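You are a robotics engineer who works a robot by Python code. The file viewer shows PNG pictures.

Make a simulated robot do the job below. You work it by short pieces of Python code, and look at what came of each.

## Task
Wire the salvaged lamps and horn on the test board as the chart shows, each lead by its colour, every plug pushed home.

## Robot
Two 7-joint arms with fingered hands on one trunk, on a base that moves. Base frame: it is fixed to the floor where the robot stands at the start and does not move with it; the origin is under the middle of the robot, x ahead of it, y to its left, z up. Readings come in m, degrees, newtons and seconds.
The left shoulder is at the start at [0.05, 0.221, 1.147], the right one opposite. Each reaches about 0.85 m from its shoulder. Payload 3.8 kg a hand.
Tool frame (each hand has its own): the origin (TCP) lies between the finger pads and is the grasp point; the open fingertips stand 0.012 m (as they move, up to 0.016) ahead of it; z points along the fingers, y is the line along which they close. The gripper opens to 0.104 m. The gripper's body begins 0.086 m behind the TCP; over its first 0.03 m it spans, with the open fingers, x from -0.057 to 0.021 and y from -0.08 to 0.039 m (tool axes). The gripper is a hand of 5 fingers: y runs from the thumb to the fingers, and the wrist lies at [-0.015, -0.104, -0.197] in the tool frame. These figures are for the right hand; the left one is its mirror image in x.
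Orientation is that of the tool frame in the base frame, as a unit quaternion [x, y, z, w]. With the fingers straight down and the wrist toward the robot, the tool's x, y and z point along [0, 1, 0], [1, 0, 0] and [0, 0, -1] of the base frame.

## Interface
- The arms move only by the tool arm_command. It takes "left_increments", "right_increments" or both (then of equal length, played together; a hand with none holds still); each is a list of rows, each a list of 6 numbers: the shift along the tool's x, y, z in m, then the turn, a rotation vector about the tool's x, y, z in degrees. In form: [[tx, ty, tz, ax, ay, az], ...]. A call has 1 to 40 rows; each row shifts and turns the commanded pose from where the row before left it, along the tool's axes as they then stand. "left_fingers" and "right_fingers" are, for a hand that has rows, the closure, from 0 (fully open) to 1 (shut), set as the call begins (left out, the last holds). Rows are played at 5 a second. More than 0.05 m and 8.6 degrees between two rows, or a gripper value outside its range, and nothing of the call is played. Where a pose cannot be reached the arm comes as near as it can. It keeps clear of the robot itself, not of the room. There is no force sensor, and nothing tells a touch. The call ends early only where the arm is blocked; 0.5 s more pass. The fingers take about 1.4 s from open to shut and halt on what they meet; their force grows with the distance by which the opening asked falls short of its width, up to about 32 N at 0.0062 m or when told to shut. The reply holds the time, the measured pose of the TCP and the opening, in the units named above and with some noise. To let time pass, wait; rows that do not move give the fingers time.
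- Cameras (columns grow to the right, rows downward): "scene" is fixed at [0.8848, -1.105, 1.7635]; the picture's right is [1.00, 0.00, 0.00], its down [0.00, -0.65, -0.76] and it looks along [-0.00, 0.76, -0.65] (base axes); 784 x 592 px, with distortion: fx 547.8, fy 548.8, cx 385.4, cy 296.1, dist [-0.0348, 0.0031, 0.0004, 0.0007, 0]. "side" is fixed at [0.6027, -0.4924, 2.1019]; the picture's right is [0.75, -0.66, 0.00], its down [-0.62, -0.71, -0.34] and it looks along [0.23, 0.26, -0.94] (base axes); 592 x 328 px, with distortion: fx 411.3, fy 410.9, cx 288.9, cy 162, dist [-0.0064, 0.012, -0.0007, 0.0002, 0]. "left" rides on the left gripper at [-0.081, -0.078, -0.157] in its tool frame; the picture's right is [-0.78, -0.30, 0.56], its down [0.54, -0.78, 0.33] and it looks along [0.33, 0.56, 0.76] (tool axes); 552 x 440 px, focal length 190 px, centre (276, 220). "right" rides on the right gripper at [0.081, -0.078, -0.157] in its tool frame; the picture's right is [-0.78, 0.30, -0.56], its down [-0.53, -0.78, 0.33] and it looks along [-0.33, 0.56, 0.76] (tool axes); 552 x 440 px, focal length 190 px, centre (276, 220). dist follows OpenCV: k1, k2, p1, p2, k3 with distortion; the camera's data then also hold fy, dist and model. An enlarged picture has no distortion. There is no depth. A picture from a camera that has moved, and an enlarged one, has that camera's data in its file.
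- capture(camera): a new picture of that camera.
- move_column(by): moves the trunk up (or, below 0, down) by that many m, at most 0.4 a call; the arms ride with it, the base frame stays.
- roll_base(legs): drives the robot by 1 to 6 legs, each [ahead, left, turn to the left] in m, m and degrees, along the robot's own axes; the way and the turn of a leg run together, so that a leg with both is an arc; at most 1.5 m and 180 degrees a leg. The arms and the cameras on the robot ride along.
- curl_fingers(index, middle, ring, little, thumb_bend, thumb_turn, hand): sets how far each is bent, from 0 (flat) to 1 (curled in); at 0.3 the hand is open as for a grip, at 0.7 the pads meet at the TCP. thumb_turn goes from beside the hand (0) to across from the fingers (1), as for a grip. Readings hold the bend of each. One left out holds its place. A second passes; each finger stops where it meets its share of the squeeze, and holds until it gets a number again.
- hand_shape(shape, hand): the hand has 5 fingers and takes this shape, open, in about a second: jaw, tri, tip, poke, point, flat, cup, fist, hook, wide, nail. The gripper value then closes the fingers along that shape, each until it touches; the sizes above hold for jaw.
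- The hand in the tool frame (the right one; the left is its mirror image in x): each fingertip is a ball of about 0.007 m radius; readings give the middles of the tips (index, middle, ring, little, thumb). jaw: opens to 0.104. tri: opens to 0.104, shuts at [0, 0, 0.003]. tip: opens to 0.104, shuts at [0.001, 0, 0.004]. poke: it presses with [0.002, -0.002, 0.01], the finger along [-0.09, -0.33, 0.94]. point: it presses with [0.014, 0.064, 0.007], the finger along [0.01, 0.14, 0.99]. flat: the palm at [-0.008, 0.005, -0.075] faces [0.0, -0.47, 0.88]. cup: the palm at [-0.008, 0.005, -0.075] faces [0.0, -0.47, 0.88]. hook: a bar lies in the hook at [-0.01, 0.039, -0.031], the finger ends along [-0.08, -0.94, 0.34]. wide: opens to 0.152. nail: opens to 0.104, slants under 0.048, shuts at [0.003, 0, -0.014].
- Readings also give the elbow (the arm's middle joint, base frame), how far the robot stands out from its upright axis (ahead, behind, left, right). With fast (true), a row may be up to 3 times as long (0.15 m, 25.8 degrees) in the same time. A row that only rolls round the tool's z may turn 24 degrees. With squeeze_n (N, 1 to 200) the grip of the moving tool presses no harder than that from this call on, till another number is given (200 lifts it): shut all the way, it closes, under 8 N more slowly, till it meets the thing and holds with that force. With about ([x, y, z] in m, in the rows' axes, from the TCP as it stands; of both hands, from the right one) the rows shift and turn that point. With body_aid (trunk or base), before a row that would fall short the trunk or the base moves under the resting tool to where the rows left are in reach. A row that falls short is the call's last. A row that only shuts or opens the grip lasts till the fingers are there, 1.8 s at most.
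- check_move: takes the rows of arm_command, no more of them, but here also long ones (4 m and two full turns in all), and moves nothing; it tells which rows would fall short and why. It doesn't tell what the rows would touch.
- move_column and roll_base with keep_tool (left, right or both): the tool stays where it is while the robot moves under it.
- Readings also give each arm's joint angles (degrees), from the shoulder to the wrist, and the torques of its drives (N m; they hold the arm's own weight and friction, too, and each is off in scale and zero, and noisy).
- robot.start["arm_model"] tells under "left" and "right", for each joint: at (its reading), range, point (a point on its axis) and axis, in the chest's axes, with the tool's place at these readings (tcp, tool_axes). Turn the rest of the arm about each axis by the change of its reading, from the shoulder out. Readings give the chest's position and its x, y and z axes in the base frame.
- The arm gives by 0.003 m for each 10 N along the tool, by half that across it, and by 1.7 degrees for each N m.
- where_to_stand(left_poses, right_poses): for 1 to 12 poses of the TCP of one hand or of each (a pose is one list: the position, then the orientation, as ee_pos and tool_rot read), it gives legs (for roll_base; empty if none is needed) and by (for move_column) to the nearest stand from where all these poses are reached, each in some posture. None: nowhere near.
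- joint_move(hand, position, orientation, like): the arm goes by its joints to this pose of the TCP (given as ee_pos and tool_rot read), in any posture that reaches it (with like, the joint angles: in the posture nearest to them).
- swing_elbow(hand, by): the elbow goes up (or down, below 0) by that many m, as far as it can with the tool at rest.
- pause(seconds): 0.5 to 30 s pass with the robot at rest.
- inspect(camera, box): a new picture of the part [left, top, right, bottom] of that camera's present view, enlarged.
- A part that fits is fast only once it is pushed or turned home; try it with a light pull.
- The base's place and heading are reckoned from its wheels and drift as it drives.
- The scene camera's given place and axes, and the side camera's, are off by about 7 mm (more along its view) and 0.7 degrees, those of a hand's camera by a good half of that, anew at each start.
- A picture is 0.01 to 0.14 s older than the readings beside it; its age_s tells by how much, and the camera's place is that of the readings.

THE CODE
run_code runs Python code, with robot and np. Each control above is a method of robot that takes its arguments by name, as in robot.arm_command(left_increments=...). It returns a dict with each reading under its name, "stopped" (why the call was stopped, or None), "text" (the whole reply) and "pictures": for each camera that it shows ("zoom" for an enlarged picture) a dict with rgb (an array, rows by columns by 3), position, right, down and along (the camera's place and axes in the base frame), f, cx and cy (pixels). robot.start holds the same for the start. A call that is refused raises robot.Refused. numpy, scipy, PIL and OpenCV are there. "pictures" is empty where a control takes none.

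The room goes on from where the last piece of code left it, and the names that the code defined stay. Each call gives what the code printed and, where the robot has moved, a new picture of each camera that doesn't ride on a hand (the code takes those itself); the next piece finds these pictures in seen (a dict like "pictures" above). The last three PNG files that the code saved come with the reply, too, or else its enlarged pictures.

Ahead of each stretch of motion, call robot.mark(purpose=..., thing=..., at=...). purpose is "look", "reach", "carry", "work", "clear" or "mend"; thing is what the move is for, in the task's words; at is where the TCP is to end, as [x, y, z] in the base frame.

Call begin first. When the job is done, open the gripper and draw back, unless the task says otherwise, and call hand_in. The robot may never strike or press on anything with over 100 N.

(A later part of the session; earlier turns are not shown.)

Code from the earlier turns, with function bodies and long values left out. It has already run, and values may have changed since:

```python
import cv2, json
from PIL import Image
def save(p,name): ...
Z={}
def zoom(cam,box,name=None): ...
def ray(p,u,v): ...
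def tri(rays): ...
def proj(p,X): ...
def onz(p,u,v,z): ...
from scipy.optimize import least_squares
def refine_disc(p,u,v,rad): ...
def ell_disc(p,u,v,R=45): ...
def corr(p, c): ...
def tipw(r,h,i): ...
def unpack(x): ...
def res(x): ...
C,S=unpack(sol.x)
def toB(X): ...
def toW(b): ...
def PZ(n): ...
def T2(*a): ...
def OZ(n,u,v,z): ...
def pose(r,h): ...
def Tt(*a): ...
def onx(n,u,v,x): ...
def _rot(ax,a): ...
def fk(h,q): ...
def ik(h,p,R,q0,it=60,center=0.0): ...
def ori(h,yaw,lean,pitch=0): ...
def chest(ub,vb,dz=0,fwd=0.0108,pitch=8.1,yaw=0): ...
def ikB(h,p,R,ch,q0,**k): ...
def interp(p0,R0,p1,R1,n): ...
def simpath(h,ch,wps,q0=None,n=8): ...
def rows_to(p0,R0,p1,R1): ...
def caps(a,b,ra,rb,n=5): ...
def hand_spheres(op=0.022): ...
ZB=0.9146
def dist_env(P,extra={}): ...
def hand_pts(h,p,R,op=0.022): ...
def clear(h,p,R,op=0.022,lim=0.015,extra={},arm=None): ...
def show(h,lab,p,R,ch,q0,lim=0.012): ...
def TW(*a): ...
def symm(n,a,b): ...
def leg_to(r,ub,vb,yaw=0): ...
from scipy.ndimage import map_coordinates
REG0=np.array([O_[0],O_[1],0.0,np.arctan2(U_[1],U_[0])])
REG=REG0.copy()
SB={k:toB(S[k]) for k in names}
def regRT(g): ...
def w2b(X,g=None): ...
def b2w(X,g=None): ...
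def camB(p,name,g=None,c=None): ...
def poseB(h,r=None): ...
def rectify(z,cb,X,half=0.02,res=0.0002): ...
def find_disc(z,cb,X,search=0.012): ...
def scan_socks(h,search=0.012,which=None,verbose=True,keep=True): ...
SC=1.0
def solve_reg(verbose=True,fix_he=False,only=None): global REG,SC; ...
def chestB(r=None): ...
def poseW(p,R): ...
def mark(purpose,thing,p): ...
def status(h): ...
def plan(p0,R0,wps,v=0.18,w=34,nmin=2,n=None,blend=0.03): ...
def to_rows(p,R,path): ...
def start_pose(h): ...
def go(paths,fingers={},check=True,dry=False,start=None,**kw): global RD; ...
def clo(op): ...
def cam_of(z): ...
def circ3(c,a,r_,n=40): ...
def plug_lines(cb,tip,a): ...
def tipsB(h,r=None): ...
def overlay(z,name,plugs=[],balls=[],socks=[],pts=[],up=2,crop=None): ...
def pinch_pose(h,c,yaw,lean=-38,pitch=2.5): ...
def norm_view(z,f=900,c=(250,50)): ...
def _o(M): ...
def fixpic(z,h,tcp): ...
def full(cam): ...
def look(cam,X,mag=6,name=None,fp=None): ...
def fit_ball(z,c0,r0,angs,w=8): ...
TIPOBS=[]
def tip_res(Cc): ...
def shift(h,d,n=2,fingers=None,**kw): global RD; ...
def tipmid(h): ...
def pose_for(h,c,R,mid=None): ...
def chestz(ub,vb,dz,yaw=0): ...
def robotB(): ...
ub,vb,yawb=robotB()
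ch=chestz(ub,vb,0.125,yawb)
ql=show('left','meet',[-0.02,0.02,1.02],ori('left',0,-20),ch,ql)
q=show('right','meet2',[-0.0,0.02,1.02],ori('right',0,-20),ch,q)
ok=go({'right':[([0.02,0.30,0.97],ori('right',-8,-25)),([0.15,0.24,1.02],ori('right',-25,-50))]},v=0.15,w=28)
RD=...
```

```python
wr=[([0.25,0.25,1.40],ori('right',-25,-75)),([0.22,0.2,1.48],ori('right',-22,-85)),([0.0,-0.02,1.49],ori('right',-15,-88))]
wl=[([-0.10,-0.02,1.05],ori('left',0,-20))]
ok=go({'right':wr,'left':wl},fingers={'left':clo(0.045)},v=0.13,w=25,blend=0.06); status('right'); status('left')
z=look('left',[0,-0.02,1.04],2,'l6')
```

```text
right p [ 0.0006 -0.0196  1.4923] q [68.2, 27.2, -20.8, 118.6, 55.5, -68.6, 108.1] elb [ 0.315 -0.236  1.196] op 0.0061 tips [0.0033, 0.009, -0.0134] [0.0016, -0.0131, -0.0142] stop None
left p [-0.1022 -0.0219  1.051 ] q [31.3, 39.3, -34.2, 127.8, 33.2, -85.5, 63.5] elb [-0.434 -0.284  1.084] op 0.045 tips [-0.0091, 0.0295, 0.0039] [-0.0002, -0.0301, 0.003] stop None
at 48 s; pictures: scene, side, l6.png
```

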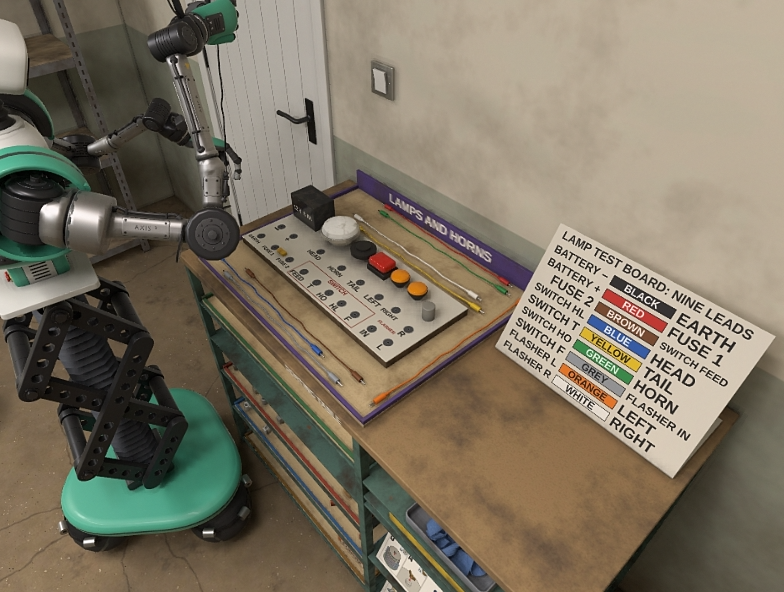

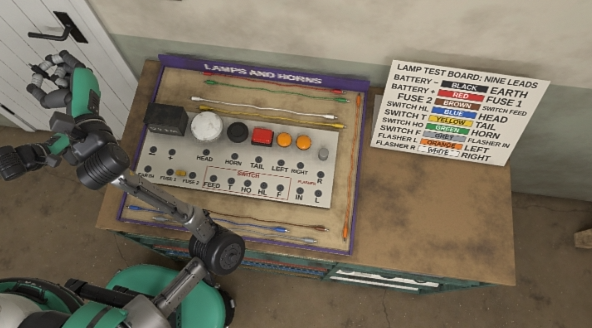

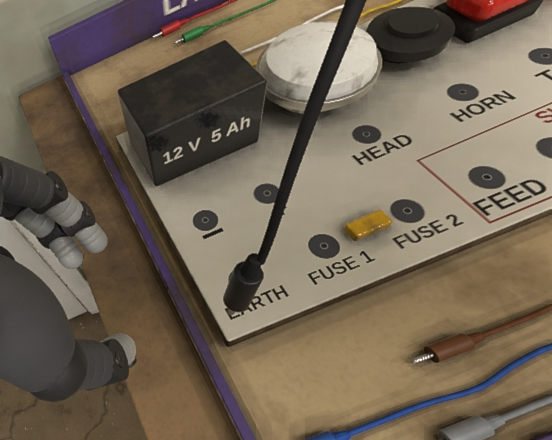

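```python
o=scan_socks('left',0.008)
ims=[]
for i in range(4):
    z=look('left',[0,-0.02,1.04],3); ims.append(z['rgb'][40:400,130:430]); RD=robot.pause(seconds=0.5); print(RD['clock'])
Image.fromarray(np.hstack(ims)).save('a.png')
z=look('side',[0,-0.02,1.04],6,'d25'); z=look('scene',[0,-0.02,1.08],5,'s26')
```

```text
left BAT- [ 2.2 -0.7] sc 0.92 n 90 r 11.12
left BAT+ [ 2.2 -0.6] sc 0.92 n 90 r 11.05
left EARTH [ 2.2 -0.8] sc 0.96 n 90 r 11.20
left FUSE1 [ 2.4 -0.6] sc 0.95 n 90 r 11.15
left FUSE2 [ 2.6 -0.5] sc 0.95 n 90 r 11.16
left HEAD [ 2.6 -0.3] sc 0.93 n 90 r 11.07
left FEED [ 2.8 -0.4] sc 0.95 n 90 r 11.17
left T [ 3.1 -0.2] sc 0.94 n 90 r 11.17
left HORN [3.  0.1] sc 0.93 n 90 r 11.08
left TAIL [3.4 0.2] sc 0.93 n 90 r 11.09
53.4
53.9
54.5
55.0
at 56 s; pictures: scene, side, a.png, d25.png, s26.png
```

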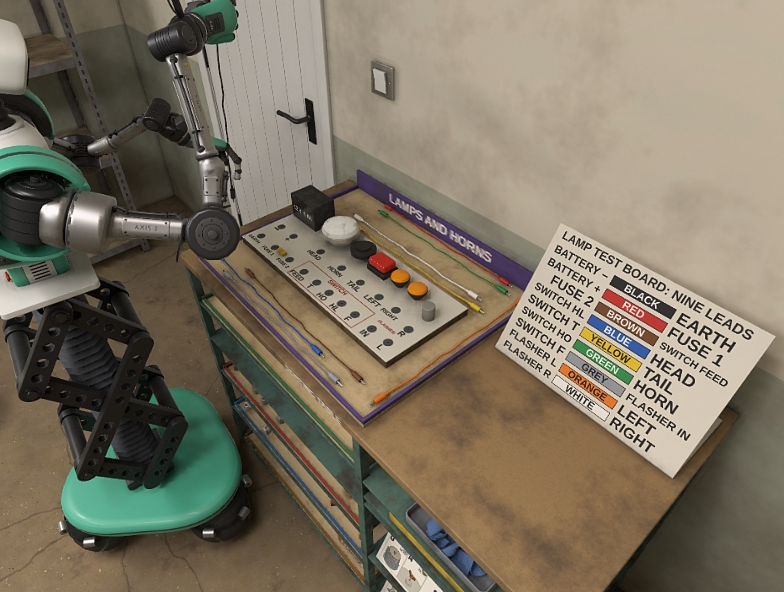

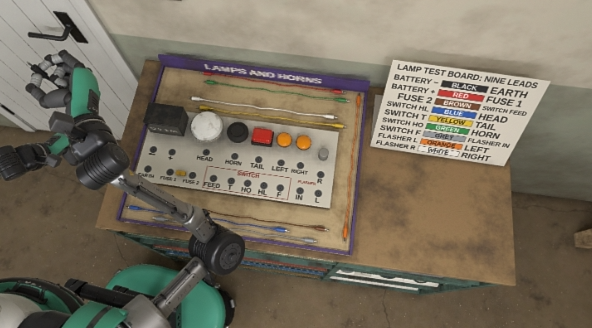

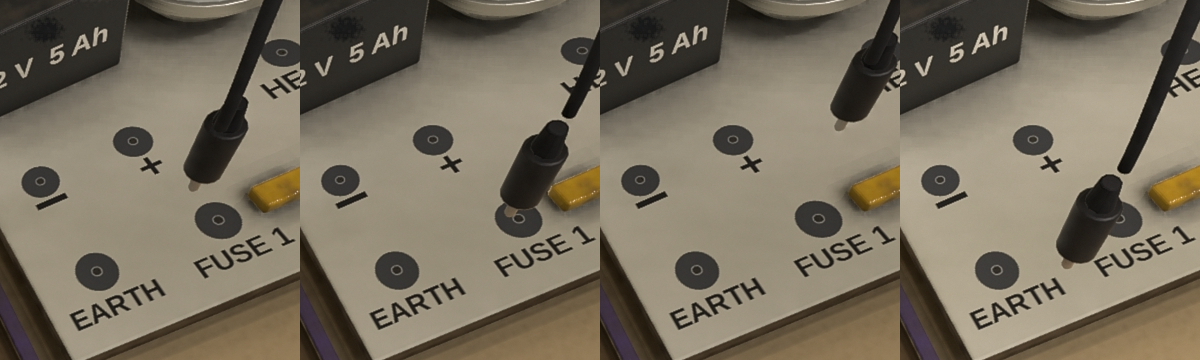

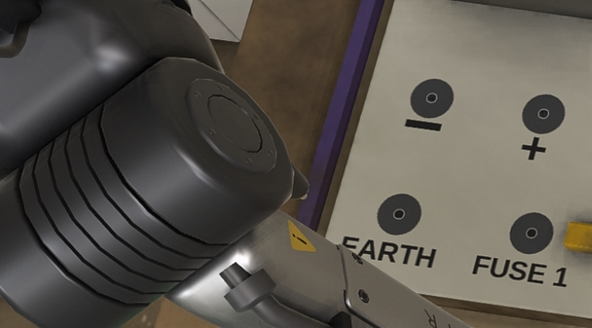

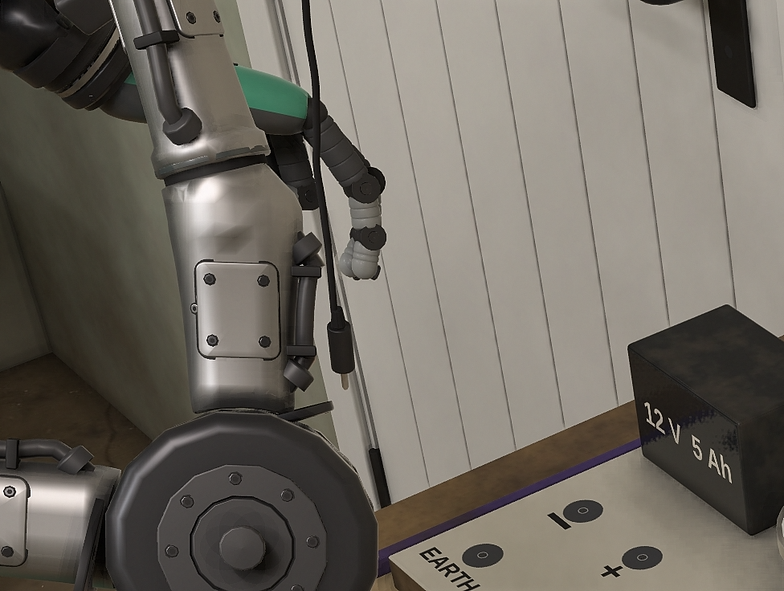

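```python
def tipsAll(h,r=None):
    r=r or RD; p,R=poseB(h,r); return [p+R@np.array(t) for t in r[h+'_fingertips']]
print(RD['left_fingertips'])
T=tipsAll('left'); z=look('left',T[0],6,'l7'); cb=cam_of(z)
for i in(0,1): 
    c0=proj(cb,T[i]); print(i,c0,0.0066*cb['f']/((T[i]-cb['position'])@cb['along']))
overlay(z,'a.png',balls=[T[0],T[1]])
z=look('scene',T[0],6,'s27'); overlay(z,'b.png',balls=[T[0],T[1],T[4]],up=4,crop=(T[0],300));
```

```text
[[-0.0091, 0.0295, 0.0039], [0.0084, 0.03, 0.0042], [0.0243, -0.0068, -0.0555], [0.0364, -0.0082, -0.0616], [-0.0002, -0.0301, 0.003]]
0 [278.1604 222.5772] 35.928375596160166
1 [206.5022 270.1314] 34.8589182693899
at 59 s; pictures: a.png, s27.png, b.png
```

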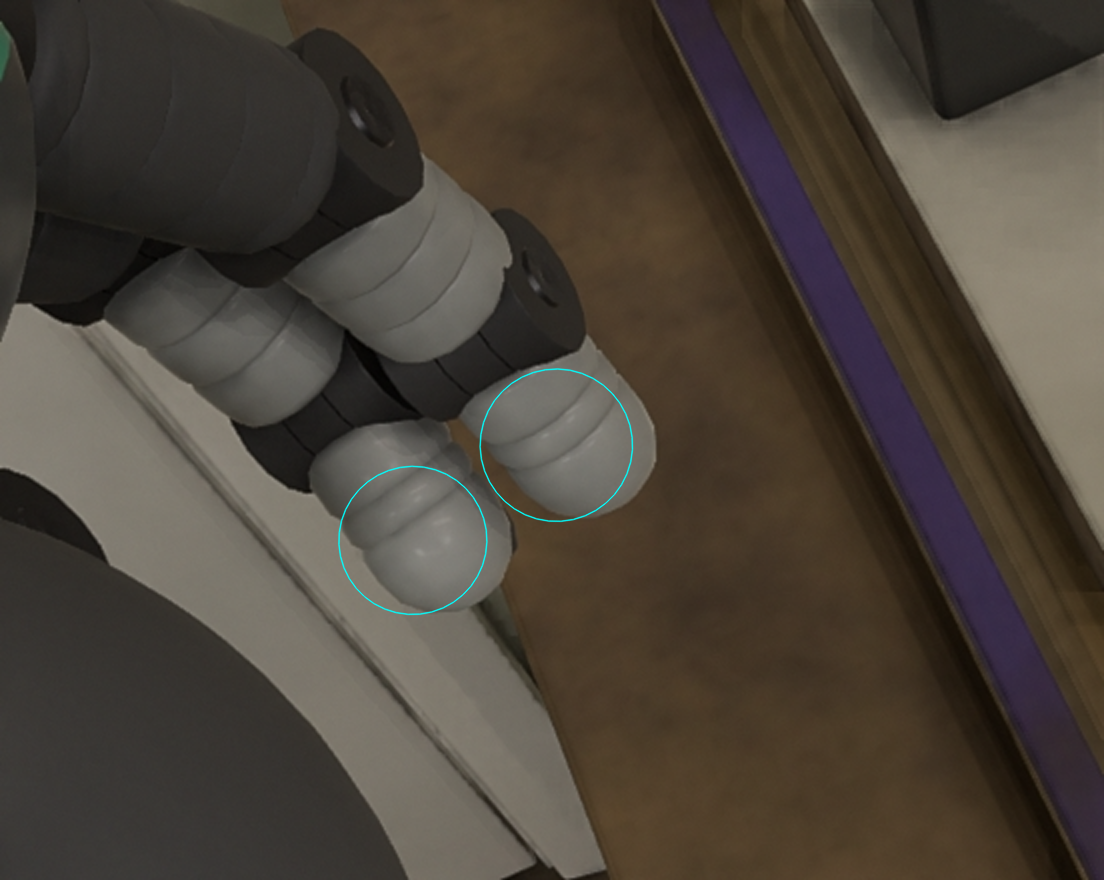

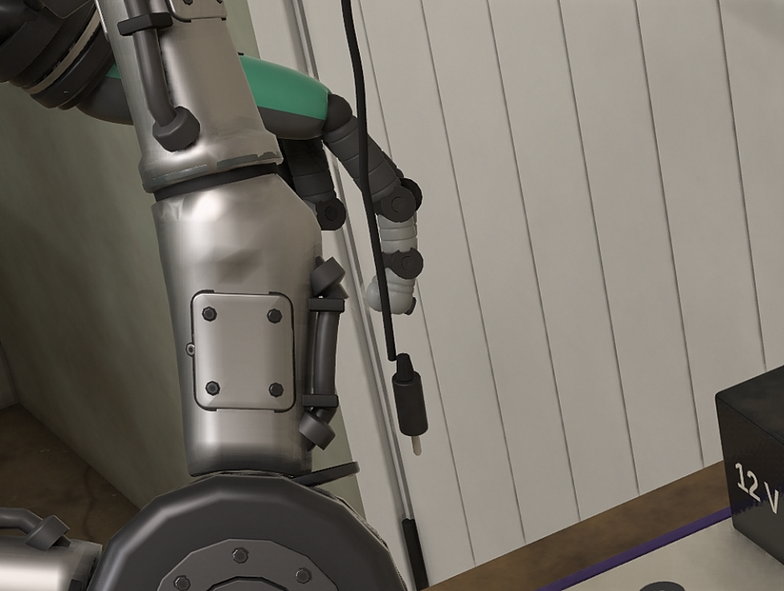

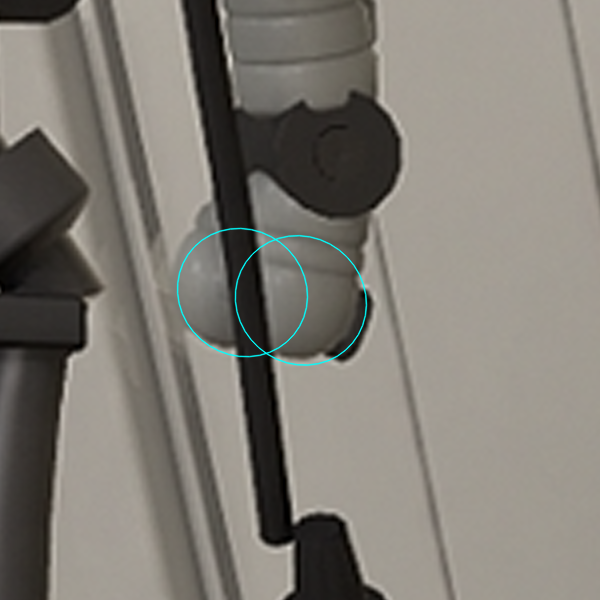

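```python
z=Z['l7']
for i,c0,an in((0,(292,222),np.arange(-25,130,5)),(1,(220,268),np.arange(10,150,5))):
    c,r_,sd=fit_ball(z,c0,36,an); print(c,r_,sd); TIPOBS.append(('left',np.array(RD['left_fingertips'][i]),(c-[z['cx'],z['cy']])/z['f']))
solve_reg(); print(tip_res(C))
T=tipsAll('left'); overlay(Z['s27'],'a.png',balls=[T[0],T[1],T[4]],up=4,crop=(T[0],200));
RD=robot.pause(seconds=8); print(RD['clock'])
ims=[]
for i in range(3):
    z=look('left',[0.02,-0.01,1.04],5,'l8'); ims.append(z['rgb'][:,100:450]); RD=robot.pause(seconds=0.5)
Image.fromarray(np.hstack(ims)).save('b.png')
z=look('scene',[0.0,-0.02,1.04],6,'s28')
```

```text
[291.2873 221.9586] 36.84364526855507 0.30914719618484565
[219.873  270.1566] 36.53895609333327 0.24883532729728133
rms 0.52 scale 1.0021+-0.0027 dz -0.0007+-0.0017
left [-2.1  4.2 -2.2] [-0.15  0.02  0.48] sd [0.4 0.3 1.2]
right [-0.3 -3.3  0.7] [0.   0.22 0.11] sd [0.3 0.4 1.1]
REG [ 0.5506  0.0989 -0.001  -0.8768] robot [-0.0526 -0.4743  0.001 ] -5.363678068912634
[-0.3336 -0.1667  0.2042  0.2484  0.0426 -0.1517]
70.1
at 73 s; pictures: scene, side, l8.png, b.png, s28.png
```

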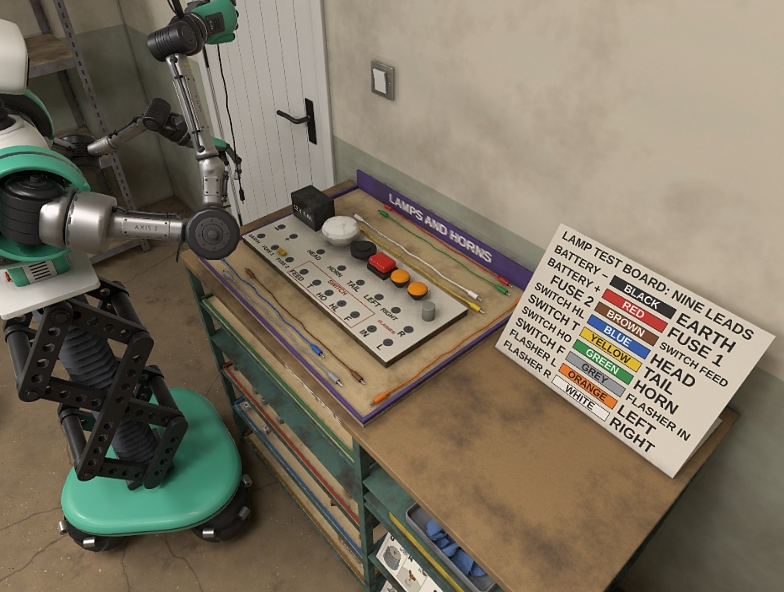

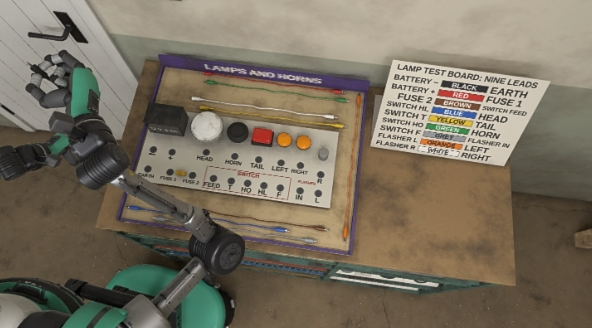

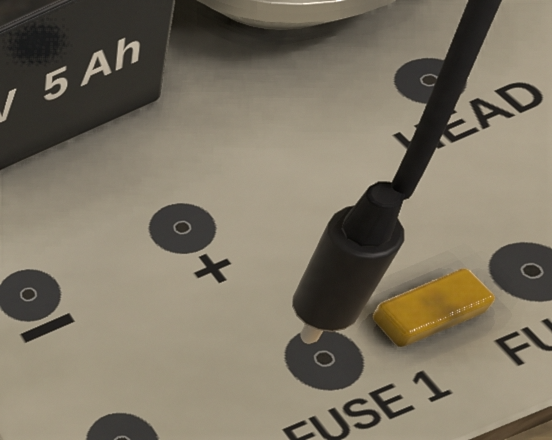

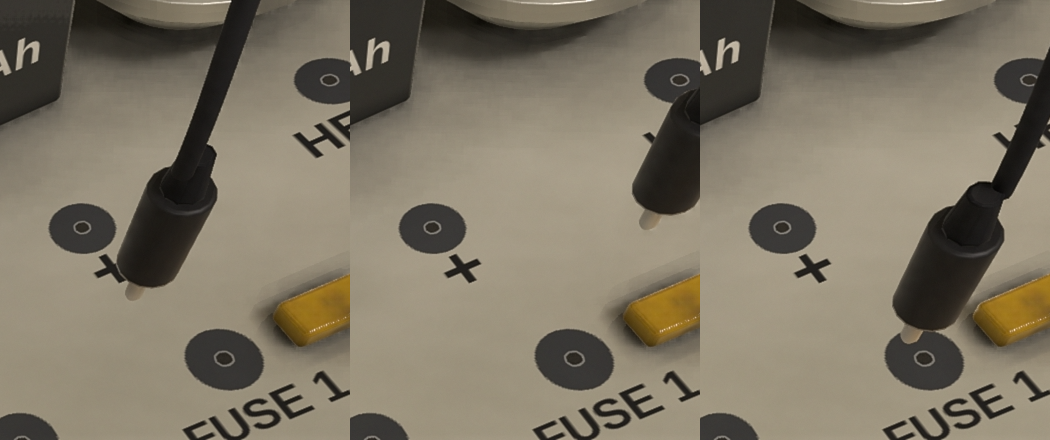

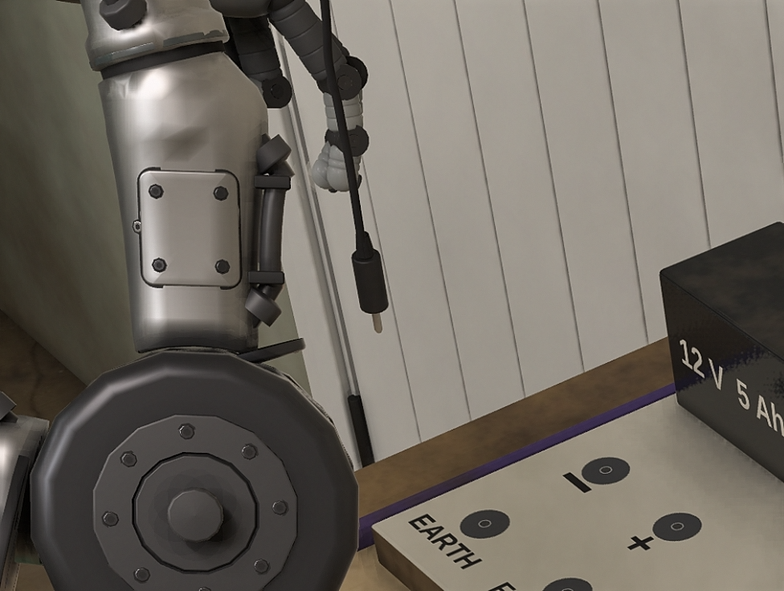

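```python
CEN=np.array([.26,.03,ZB])
def camB(p,name,g=None,c=None):
    q=corr(p,C[name] if c is None else c); fx=name in('scene','side'); g=REG0 if fx else (REG if g is None else g)
    R,t=regRT(g); q['position']=R.T@(q['position']-t)
    if fx: q['position']=(q['position']-CEN)*SC+CEN
    for k in('right','down','along'): q[k]=R.T@q[k]
    return q
def rayB(n,u,v): return ray(cam_of(Z[n]),u,v)
def TB(*a): x,e=tri([rayB(*b) for b in a]); return x,round(max(e)*1e3,1)
for s_ in(('s26',345,388),('s27',417,454),('s28',378,332)):
    print(TB(('l8',315,282),s_))
print(tipsB('right'))
for px in((234,296),(400,226),(310,341)):
    print(onz(cam_of(Z['l8']),*px,1.008))
```

```text
(array([ 0.0057, -0.0463,  1.0534]), np.float64(13.8))
(array([ 0.0124, -0.0364,  1.0441]), np.float64(8.1))
(array([ 0.0146, -0.0328,  1.0414]), np.float64(5.8))
[array([ 0.013 , -0.0155,  1.4965]), array([ 0.0098, -0.0384,  1.4958])]
[ 0.0171 -0.008   1.008 ]
[ 0.0588 -0.0083  1.008 ]
[ 0.0245 -0.0257  1.008 ]
at 73 s; pictures: none, as the robot has not moved
```

```python
mark('reach','black lead, hanging plug',[0.032,-0.018,1.053])
Rl=ori('left',0,-13)
ok=go({'left':[([-0.01,-0.018,1.053],ori('left',0,-15)),([0.033,-0.018,1.053],Rl)]},v=0.05); status('left')
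RD=robot.pause(seconds=2)
ims=[]
for i in range(3):
    z=look('left',poseB('left')[0],4,'l9'); ims.append(z['rgb'][:,60:490]); RD=robot.pause(seconds=0.5)
Image.fromarray(np.hstack(ims)).save('b.png')
z=look('scene',poseB('left')[0]+[0,0,0.03],6,'s29')
```

```text
left p [ 0.0333 -0.0169  1.0535] q [46.4, 13.8, -52.3, 111.0, 17.6, -97.6, 68.7] elb [-0.3   -0.218  1.085] op 0.045 tips [-0.0091, 0.0295, 0.0039] [-0.0002, -0.0301, 0.003] stop None
at 81 s; pictures: scene, side, l9.png, b.png, s29.png
```

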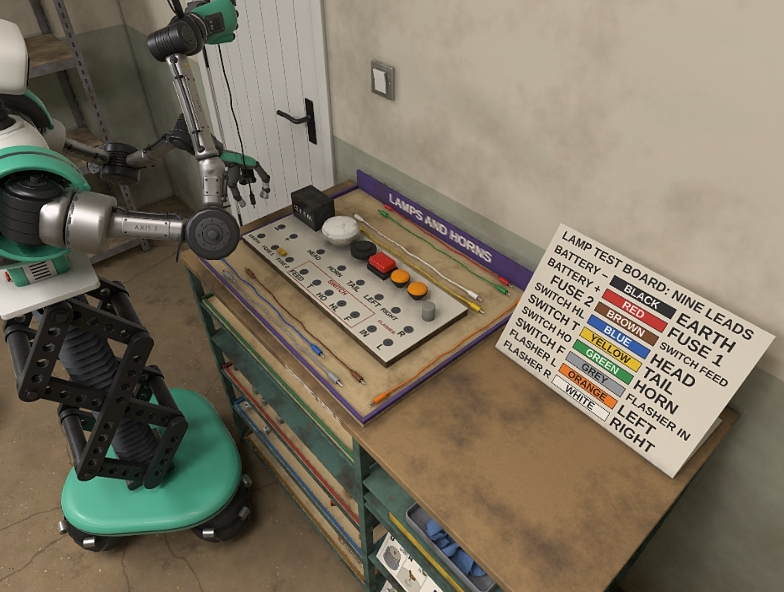

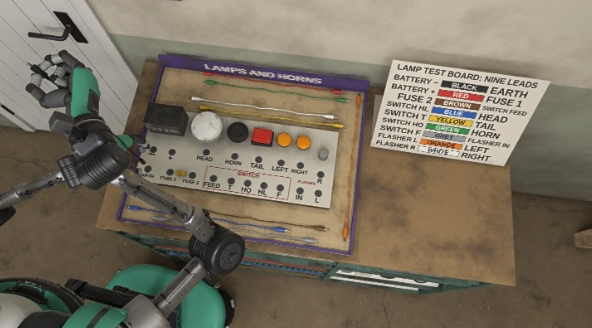

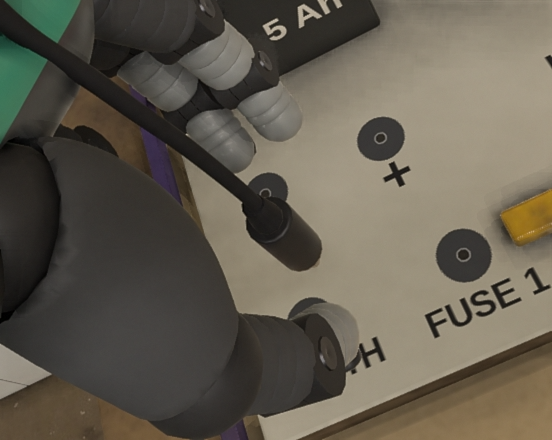

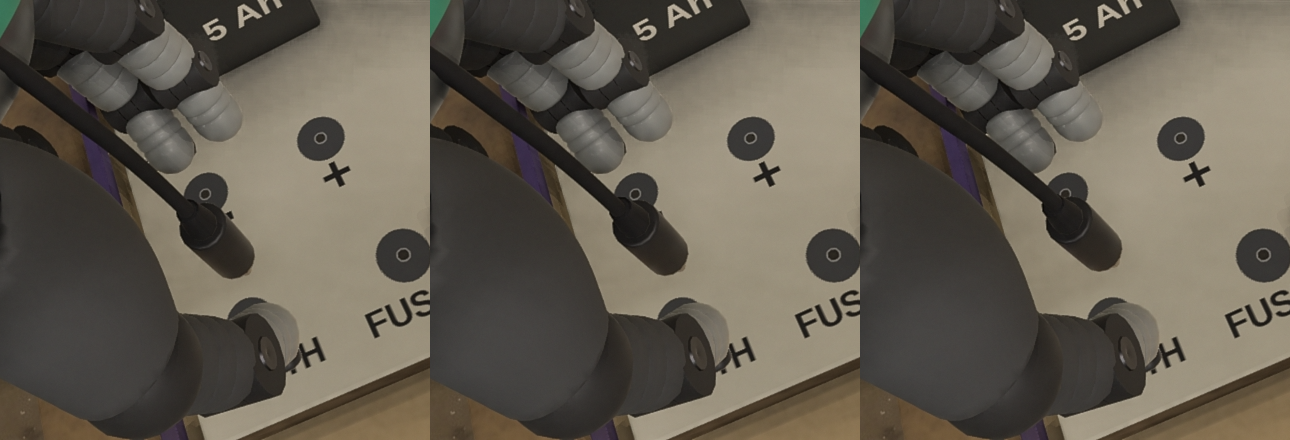

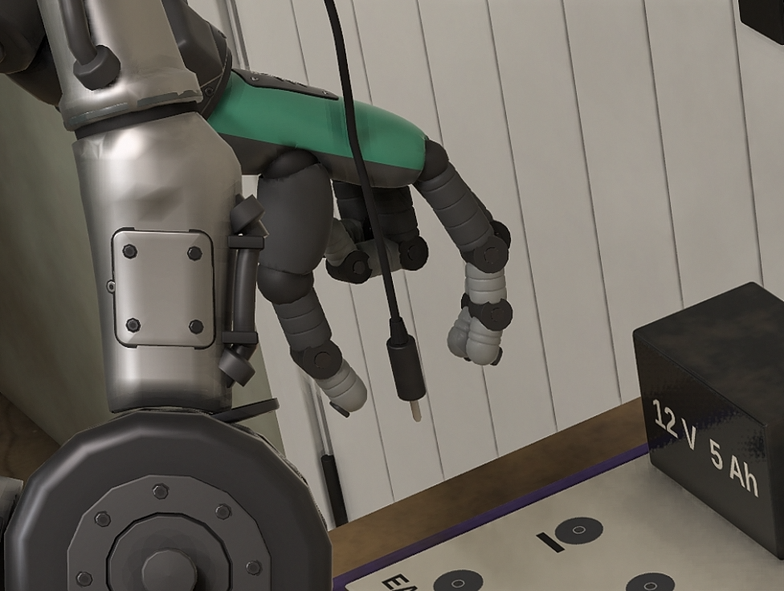

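```python
from scipy.ndimage import gaussian_filter1d, gaussian_filter
from scipy.spatial import ConvexHull
PL=0.0135; BL=0.026; BR=0.0059
def projN(cb,P):
    d=np.asarray(P)-cb['position']; z=d@cb['along']; return np.c_[cb['cx']+cb['f']*(d@cb['right'])/z,cb['cy']+cb['f']*(d@cb['down'])/z]
def basis(a):
    e1=np.cross(a,[0.3,0.5,0.81]) if abs(np.dot(a,[0.3,0.5,0.81]))<0.9 else np.cross(a,[1,0,0]); e1/=np.linalg.norm(e1); return e1,np.cross(a,e1)
def sil_samples(cb,tip,a):
    """samples (s along axis, radial vector, kind) on the plug's outline for this camera"""
    c=tip-a*(PL+BL/2); w=cb['position']-c; w/=np.linalg.norm(w); n=np.cross(a,w); n/=np.linalg.norm(n); m=np.cross(n,a)  # m toward camera
    P=[];N=[]
    for sg in(1,-1):
        for s in np.linspace(PL+0.002,PL+BL-0.002,14): P.append((s,sg*BR,0)); N.append((0,sg,0))
        front_seen=(w@a)>0
        hid=0 if front_seen else BR*abs(w@a)/np.sqrt(1-(w@a)**2)
        for s in np.linspace(0.002,PL-0.001,7):
            if s<PL-hid-0.001: P.append((s,sg*0.0015,0)); N.append((0,sg,0))
    sgm=-1 if w@a>0 else 1
    for t in np.radians(np.linspace(-70,70,12)):
        r_=BR-0.0002
        if abs(np.sin(t))*r_>0.002: P.append((PL,r_*np.sin(t),sgm*r_*np.cos(t))); N.append((-1,np.sin(t),0))
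        if abs(np.sin(t))*r_>0.004: P.append((PL+BL,r_*np.sin(t),-sgm*r_*np.cos(t))); N.append((1,np.sin(t),0))
    if hid<PL-0.002:
        for t in np.radians([-45,0,45]):
            k=np.sqrt(1-(w@a)**2)
            P.append((0.0015-0.0015*np.cos(t)*k,0.0015*np.sin(t),-0.0015*np.cos(t)*(w@a))); N.append((-np.cos(t),np.sin(t),0))
    return np.array(P),np.array(N)
def sil_pts(cb,tip,a,P):
    c=tip-a*(PL+BL/2); w=cb['position']-c; w/=np.linalg.norm(w); n=np.cross(a,w); n/=np.linalg.norm(n); m=np.cross(n,a)
    return tip-np.outer(P[:,0],a)+np.outer(P[:,1],n)+np.outer(P[:,2],m),n
def fit_plug(zs,tip,a,occl=[],prior=None,ws=(0.002,0.0012,0.0007,0.0005),verbose=True):
    tip=np.array(tip,float); a=np.array(a,float)/np.linalg.norm(a); cbs=[cam_of(z) for z in zs]
    ims=[gaussian_filter(np.sqrt(z['rgb'].astype(np.float32)*255),(0.7,0.7,0)) for z in zs]
    for wm in ws:
        data=[]
        for z,cb,im in zip(zs,cbs,ims):
            P,N=sil_samples(cb,tip,a); X,n=sil_pts(cb,tip,a,P); uv=projN(cb,X)
            sc=cb['f']/((tip-cb['position'])@cb['along'])
            ea=projN(cb,[tip-a*0.03])[0]-projN(cb,[tip])[0]; ea/=np.linalg.norm(ea); en=projN(cb,[tip+n*0.005])[0]-projN(cb,[tip])[0]; en-=ea*(en@ea); en/=np.linalg.norm(en)
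            w=cb['position']-tip; k=abs(w@a)/np.linalg.norm(w)
            nn=np.outer(N[:,0]*np.where(np.abs(P[:,1])>0.0016,np.sqrt(np.clip(1-N[:,1]**2,0,1)),1),ea)+np.outer(N[:,1]*np.where((N[:,0]!=0)&(np.abs(P[:,1])>0.0016),k,1),en); nn/=np.linalg.norm(nn,axis=1)[:,None]
            keep=[];tg=[];wt=[]
            for i in range(len(P)):
                hidn=False
                for o in occl:
                    d=X[i]-cb['position']; L=np.linalg.norm(d); t=(o[:3]-cb['position'])@d/L
                    if t<L+0.008 and np.linalg.norm(cb['position']+d/L*t-o[:3])<o[3]+0.0006: hidn=True;break
                if hidn: continue
                W=max(wm*sc,1.5); rr=np.arange(-W-1,W+1.01,0.25); q=uv[i]-0.5+np.outer(rr,nn[i])
                if q.min()<0 or q[:,0].max()>im.shape[1]-1 or q[:,1].max()>im.shape[0]-1: continue
                val=np.array([map_coordinates(im[...,c],[q[:,1],q[:,0]],order=1) for c in range(3)])
                gr=np.linalg.norm(gaussian_filter1d(val,2,axis=1,order=1,mode='nearest'),axis=0)*4
                j=4+np.argmax((gr*np.exp(-0.5*(rr/(W*1.2))**2))[4:-4])
                if gr[j]<4 or gr[j]<max(gr[j-2],gr[j+2]): continue
                keep.append(i); tg.append(uv[i]+rr[j]*nn[i]); wt.append(min(1,gr[j]/15))
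            if keep: data.append((cb,P[keep],np.array(tg),nn[keep],np.array(wt),sc))
        e1,e2=basis(a); c0=tip-a*0.026
        def unp(x): a2=a+x[3]*e1+x[4]*e2; a2/=np.linalg.norm(a2); return c0+x[:3]+a2*0.026,a2
        def f(x):
            t2,a2=unp(x); r=[]
            for cb,P,tg,nn,wt,sc in data: r.append(((projN(cb,sil_pts(cb,t2,a2,P)[0])-tg)*nn).sum(1)*wt/max(0.00015*sc,0.6))
            r.append(x*[150,150,150,3,3])
            if prior: r.append(np.ravel(prior(t2,a2)))
            return np.concatenate(r)
        s=least_squares(f,np.zeros(5),x_scale=[1e-3]*3+[.05]*2,loss='cauchy',f_scale=1.5); tip,a=unp(s.x)
    if verbose: print('fit n',[len(d[1]) for d in data],'inl %.2f'%np.mean(np.abs(s.fun)<1.5))
    return tip,a
def plug_lines(cb,tip,a):
    tip=np.array(tip,float); a=np.array(a,float); a/=np.linalg.norm(a); L=[]
    for s0,s1,r_ in[(0.0015,PL,0.0015),(PL,PL+BL,BR)]:
        c0,c1=tip-a*s0,tip-a*s1; n=np.cross(a,c0-cb['position']); n/=np.linalg.norm(n)
        L+=[[c0+n*r_,c1+n*r_],[c0-n*r_,c1-n*r_]]
        if r_>0.002: L+=[circ3(c0,a,r_),circ3(c1,a,r_)]
    L.append(circ3(tip-a*.0015,tip-cb['position'],.0015)); return L
def montage(zs,c,name='a.png',half=0.035,size=440,**kw):
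    ims=[]
    for z in zs:
        cb=cam_of(z); sc=cb['f']/((np.array(c)-cb['position'])@cb['along']); up=size/(2*half*sc); u,v=proj(cb,c)
        M=np.array([[up,0,size/2-u*up+0.5*up-0.5],[0,up,size/2-v*up+0.5*up-0.5]]); z2=dict(z); z2['rgb']=cv2.warpAffine(z['rgb'],M,(size,size),flags=cv2.INTER_CUBIC)
        z2['f']=z['f']*up; z2['cx']=(z['cx']-u)*up+size/2; z2['cy']=(z['cy']-v)*up+size/2
        ims.append(overlay(z2,None,up=1,**kw))
    Image.fromarray(np.hstack(ims)).save(name)
def intool(h,tip,a):
    p,R=poseB(h); t=R.T@(tip-p); ax=R.T@a; s=(t[2]-0.0035)/ax[2]; g=t-ax*s
    print(h,'tip',(t*1e3).round(1),'axis',ax.round(3),'tilt %.1f'%np.degrees(np.arccos(ax[2])),'at tips xy',(g[:2]*1e3).round(1),'grip from front %.1f'%((s-PL)*1e3),'| board tip',tip.round(4),'axis',a.round(3)); return t,ax
p,R=poseB('left')
zs=[look('left',p,6),look('scene',p,6)]
t1,_=TB(('l9',318,266),('s29',417,422)); t2,_=TB(('l9',268,218),('s29',401,343)); a0=(t1-t2)/np.linalg.norm(t1-t2); print(t1,t2)
tip,a=fit_plug(zs,t1,a0); intool('left',tip,a)
T=tipsAll('left'); montage(zs,p,plugs=[(tip,a)],balls=[T[0],T[1],T[4]],half=0.04,size=500)
```

```text
[ 0.034  -0.0209  1.0261] [ 0.0344 -0.0207  1.0651]
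fit n [36, 48] inl 0.98
left tip [ 3.2 -3.4 25.9] axis [0.227 0.019 0.974] tilt 13.2 at tips xy [-2.  -3.8] grip from front 9.5 | board tip [ 0.0368 -0.0212  1.0285] axis [ 0.002  0.02  -1.   ]
at 81 s; pictures: a.png
```

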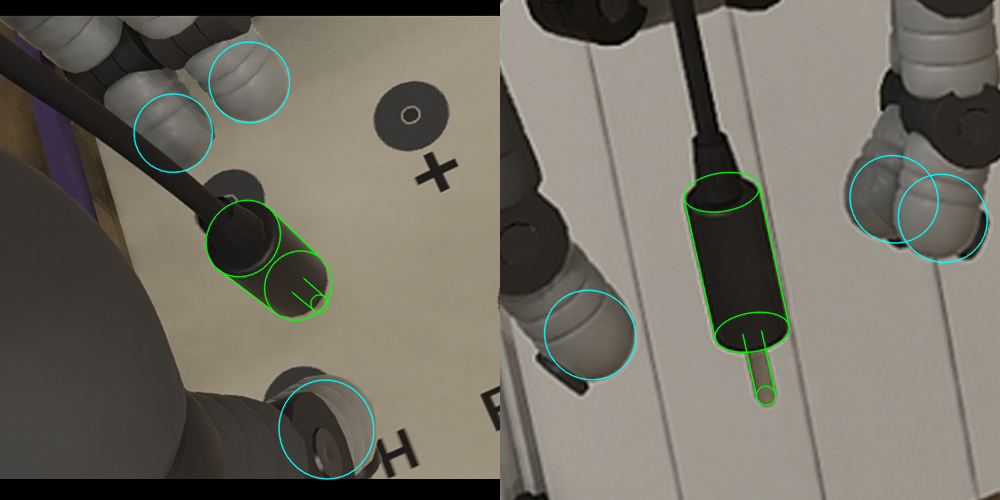

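```python
p,R=poseB('left')
go({'left':[(p+[0.001,-0.003,0.0075],ori('left',0,-14))]},fingers={'left':clo(0.028)},v=0.03)
shift('left',[0,0,0],n=1,fingers=1.0,squeeze_n=6); status('left'); print(RD['left_fingertips'])
p,R=poseB('left'); zs=[look('left',p,6),look('scene',p,6)]
T=tipsAll('left'); OC=[np.r_[T[0],.0068],np.r_[T[1],.0068],np.r_[T[4],.008]]
tip,a=fit_plug(zs,p+R@[0.004,0,0.033],R@[0.15,0,1],occl=OC,ws=(0.004,0.003,0.002,0.0012,0.0007,0.0005)); intool('left',tip,a)
montage(zs,p+[0,0,-0.008],plugs=[(tip,a)],balls=[T[0],T[1],T[4]],half=0.04,size=500)
```

```text
left p [ 0.0349 -0.0191  1.062 ] q [47.2, 14.4, -52.0, 112.0, 19.2, -97.6, 69.2] elb [-0.302 -0.213  1.089] op 0.0056 tips [-0.0074, 0.0047, 0.0035] [-0.001, -0.01, 0.0027] stop None
[[-0.0074, 0.0047, 0.0035], [0.0091, 0.0087, 0.0039], [0.0256, -0.0066, -0.0574], [0.0358, -0.0084, -0.0642], [-0.001, -0.01, 0.0027]]
fit n [7, 17] inl 1.00
left tip [-0.4 -3.4 32.3] axis [-0.006 -0.063  0.998] tilt 3.6 at tips xy [-0.2 -1.6] grip from front 15.4 | board tip [ 0.043  -0.0225  1.0307] axis [ 0.248 -0.061 -0.967]
at 83 s; pictures: scene, side, a.png
```

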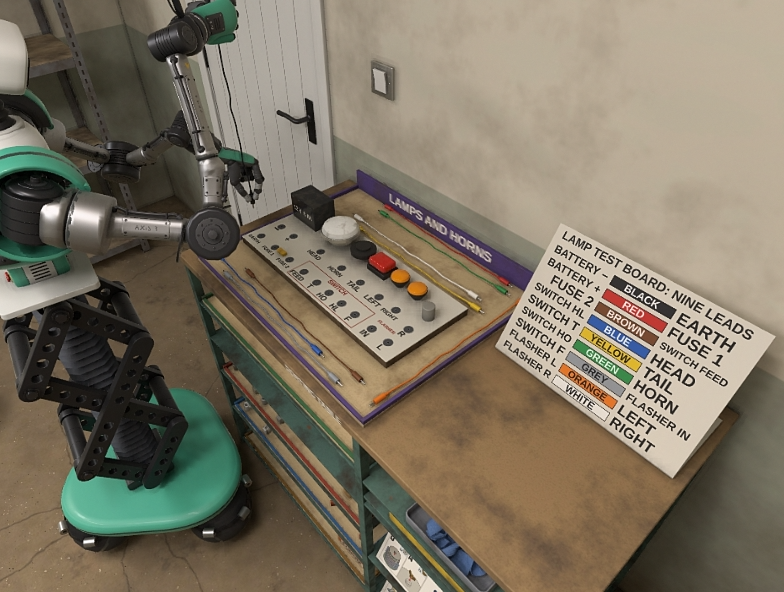

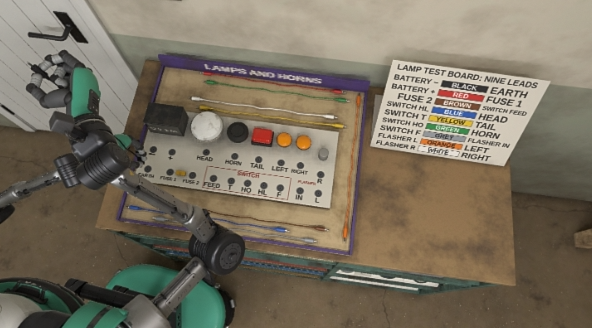

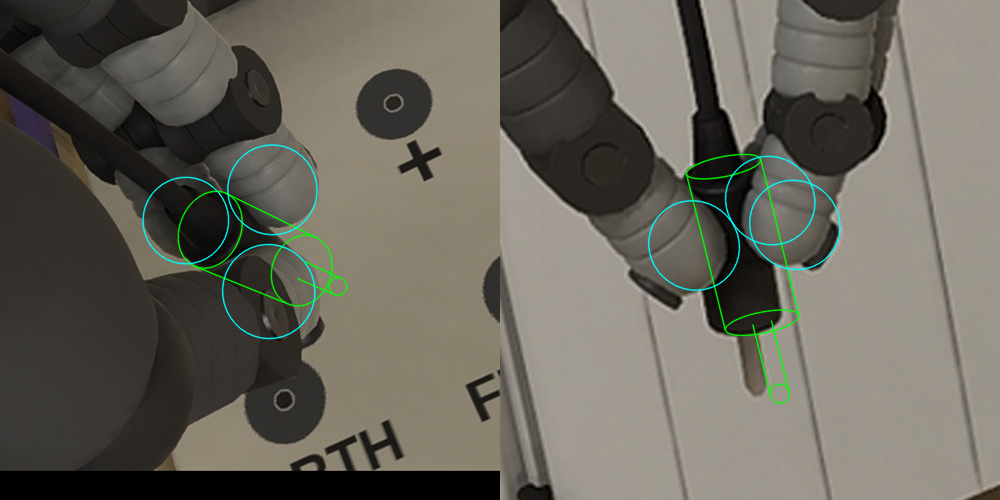

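```python
ch=chestB(); ql=RD['left_joint angles']; qr=RD['right_joint angles']
for P_,L_ in((45,50),(55,55),(60,70)):
  for yw in(0,-30,-60):
    show('left','hi P%d L%d y%d'%(P_,L_,yw),[-0.02,0.0,1.48],ori('left',yw,L_,P_),ch,ql)
for yw in(-15,-40):
  for L_ in(-88,-60):
    show('right','rel %d %d'%(yw,L_),[0.06,0.0,1.13],ori('right',yw,L_),ch,qr)
```

```text
left hi P45 L50 y0 [ 156.  -12. -120.   76.   72. -105.   65.] err 0.000 elb [-0.18 -0.31  1.52] []
left hi P45 L50 y-30 [145.  16. -99. 105.  48. -95.  61.] err 0.000 elb [-0.31 -0.25  1.51] []
left hi P45 L50 y-60 [100.  30. -55. 119.  29. -81.  28.] err 0.000 elb [-0.38 -0.17  1.33] []
left hi P55 L55 y0 [ 156.  -17. -126.   76.   68. -108.   72.] err 0.000 elb [-0.16 -0.31  1.52] []
left hi P55 L55 y-30 [ 149.   12. -107.  106.   42.  -99.   73.] err 0.000 elb [-0.29 -0.27  1.52] []
left hi P55 L55 y-60 [ 93.  28. -55. 123.  11. -83.  33.] err 0.000 elb [-0.36 -0.16  1.3 ] []
left hi P60 L70 y0 [ 149.  -23. -133.   65.   62. -115.   64.] err 0.022 elb [-0.13 -0.29  1.49] []
left hi P60 L70 y-30 [ 156.   -3. -120.   99.   49. -105.   79.] err 0.000 elb [-0.22 -0.3   1.53] []
left hi P60 L70 y-60 [ 95.  22. -65. 121.  -8. -93.  36.] err 0.000 elb [-0.33 -0.15  1.31] []
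right rel -15 -88 [ 13.  51. -28. 119.  70. -10.  70.] err 0.000 elb [ 0.39 -0.43  1.09] []
right rel -15 -60 [ 22.  47. -23. 125.  51. -49.  78.] err 0.000 elb [ 0.38 -0.4   1.09] []
right rel -40 -88 [ -6.  17. -16. 131.   1. -30. 102.] err 0.000 elb [ 0.24 -0.5   1.  ] []
right rel -40 -60 [ 17.  33. -27. 135.   8. -69. 104.] err 0.000 elb [ 0.32 -0.4   1.04] []
at 83 s; pictures: none, as the robot has not moved
```

```python
mark('carry','black lead (let its first plug hang for a pin-down grip)',[0.02,0.0,1.48])
wl=[([-0.06,-0.02,1.17],ori('left',-15,5,10)),([-0.07,-0.01,1.33],ori('left',-40,30,30)),([0.02,0.0,1.48],ori('left',-65,50,45))]
wr=[([0.12,-0.01,1.41],ori('right',-15,-85)),([0.17,0.0,1.28],ori('right',-12,-78)),([0.06,0.01,1.19],ori('right',-10,-70))]
pl=go({'left':wl,'right':wr},v=0.14,w=28,blend=0.06,dry=True)
for (a,Ra),(b,Rb) in list(zip(pl['left'],pl['right']))[::2]:
    A=np.vstack(list(hand_pts('left',a,Ra).values())); B=np.vstack(list(hand_pts('right',b,Rb).values()))
    D=np.linalg.norm(A[:,None,:3]-B[None,:,:3],axis=2)-A[:,None,3]-B[None,:,3]
    print(a.round(2),b.round(2),'dist %.2f gap %.3f'%(np.linalg.norm(a-b),D.min()))
```

```text
CHECK 20 every row is in reach
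left 
[ 0.03 -0.02  1.07] [ 0.   -0.02  1.49] dist 0.43 gap 0.166
[ 0.01 -0.02  1.09] [ 0.03 -0.02  1.47] dist 0.38 gap 0.148
[-0.03 -0.02  1.14] [ 0.07 -0.01  1.44] dist 0.32 gap 0.145
[-0.06 -0.02  1.18] [ 0.11 -0.01  1.41] dist 0.28 gap 0.156
[-0.06 -0.02  1.24] [ 0.14 -0.01  1.37] dist 0.24 gap 0.154
[-0.07 -0.01  1.29] [ 0.15 -0.    1.32] dist 0.22 gap 0.170
[-0.06 -0.01  1.34] [0.16 0.   1.28] dist 0.23 gap 0.198
[-0.03 -0.01  1.39] [0.13 0.   1.25] dist 0.22 gap 0.198
[-0.   -0.    1.44] [0.09 0.01 1.21] dist 0.25 gap 0.194
[ 0.02 -0.    1.48] [0.06 0.01 1.19] dist 0.29 gap 0.178
at 83 s; pictures: scene, side
```

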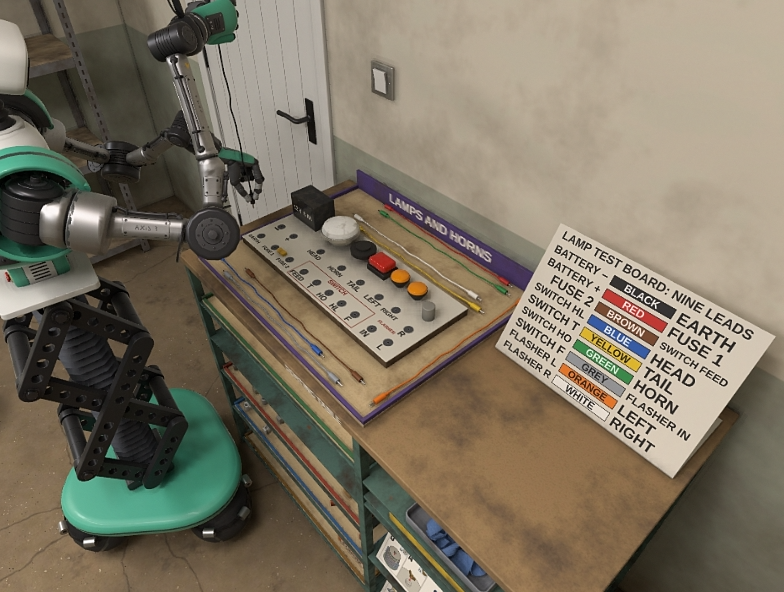

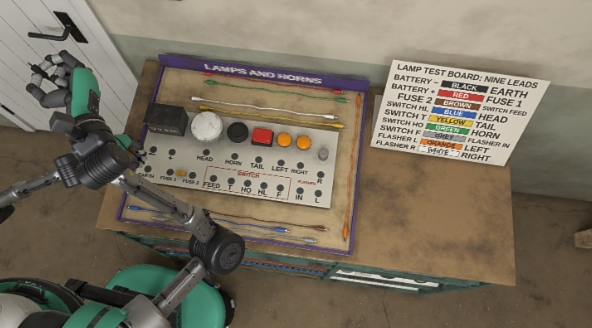

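```python
wr[-1]=([0.06,0.01,1.17],ori('right',-10,-70))
ok=go({'left':wl,'right':wr},v=0.14,w=28,blend=0.06); status('left'); status('right'); print(RD['left_fingertips'])
z=look('scene',[0.0,0.0,1.3],2.2,'s30'); z=look('side',poseB('left')[0],6,'d30'); z=look('right',poseB('right')[0],2,'r16')
```

```text
left p [ 0.0211 -0.0019  1.4792] q [89.0, 18.2, -45.8, 116.2, 22.1, -81.7, 17.9] elb [-0.319 -0.148  1.287] op 0.0035 tips [-0.0074, 0.0047, 0.0035] [-0.0002, -0.0115, 0.0037] stop None
right p [0.0603 0.0096 1.1699] q [19.9, 33.9, -11.8, 120.3, 63.6, -52.6, 62.1] elb [ 0.332 -0.388  1.056] op 0.006 tips [0.0027, 0.0095, -0.0125] [0.003, -0.0132, -0.0151] stop None
[[-0.0074, 0.0047, 0.0035], [0.0079, 0.0072, 0.0039], [0.0246, -0.0041, -0.0655], [0.0375, -0.0046, -0.0704], [-0.0002, -0.0115, 0.0037]]
at 88 s; pictures: scene, side, s30.png, d30.png, r16.png
```

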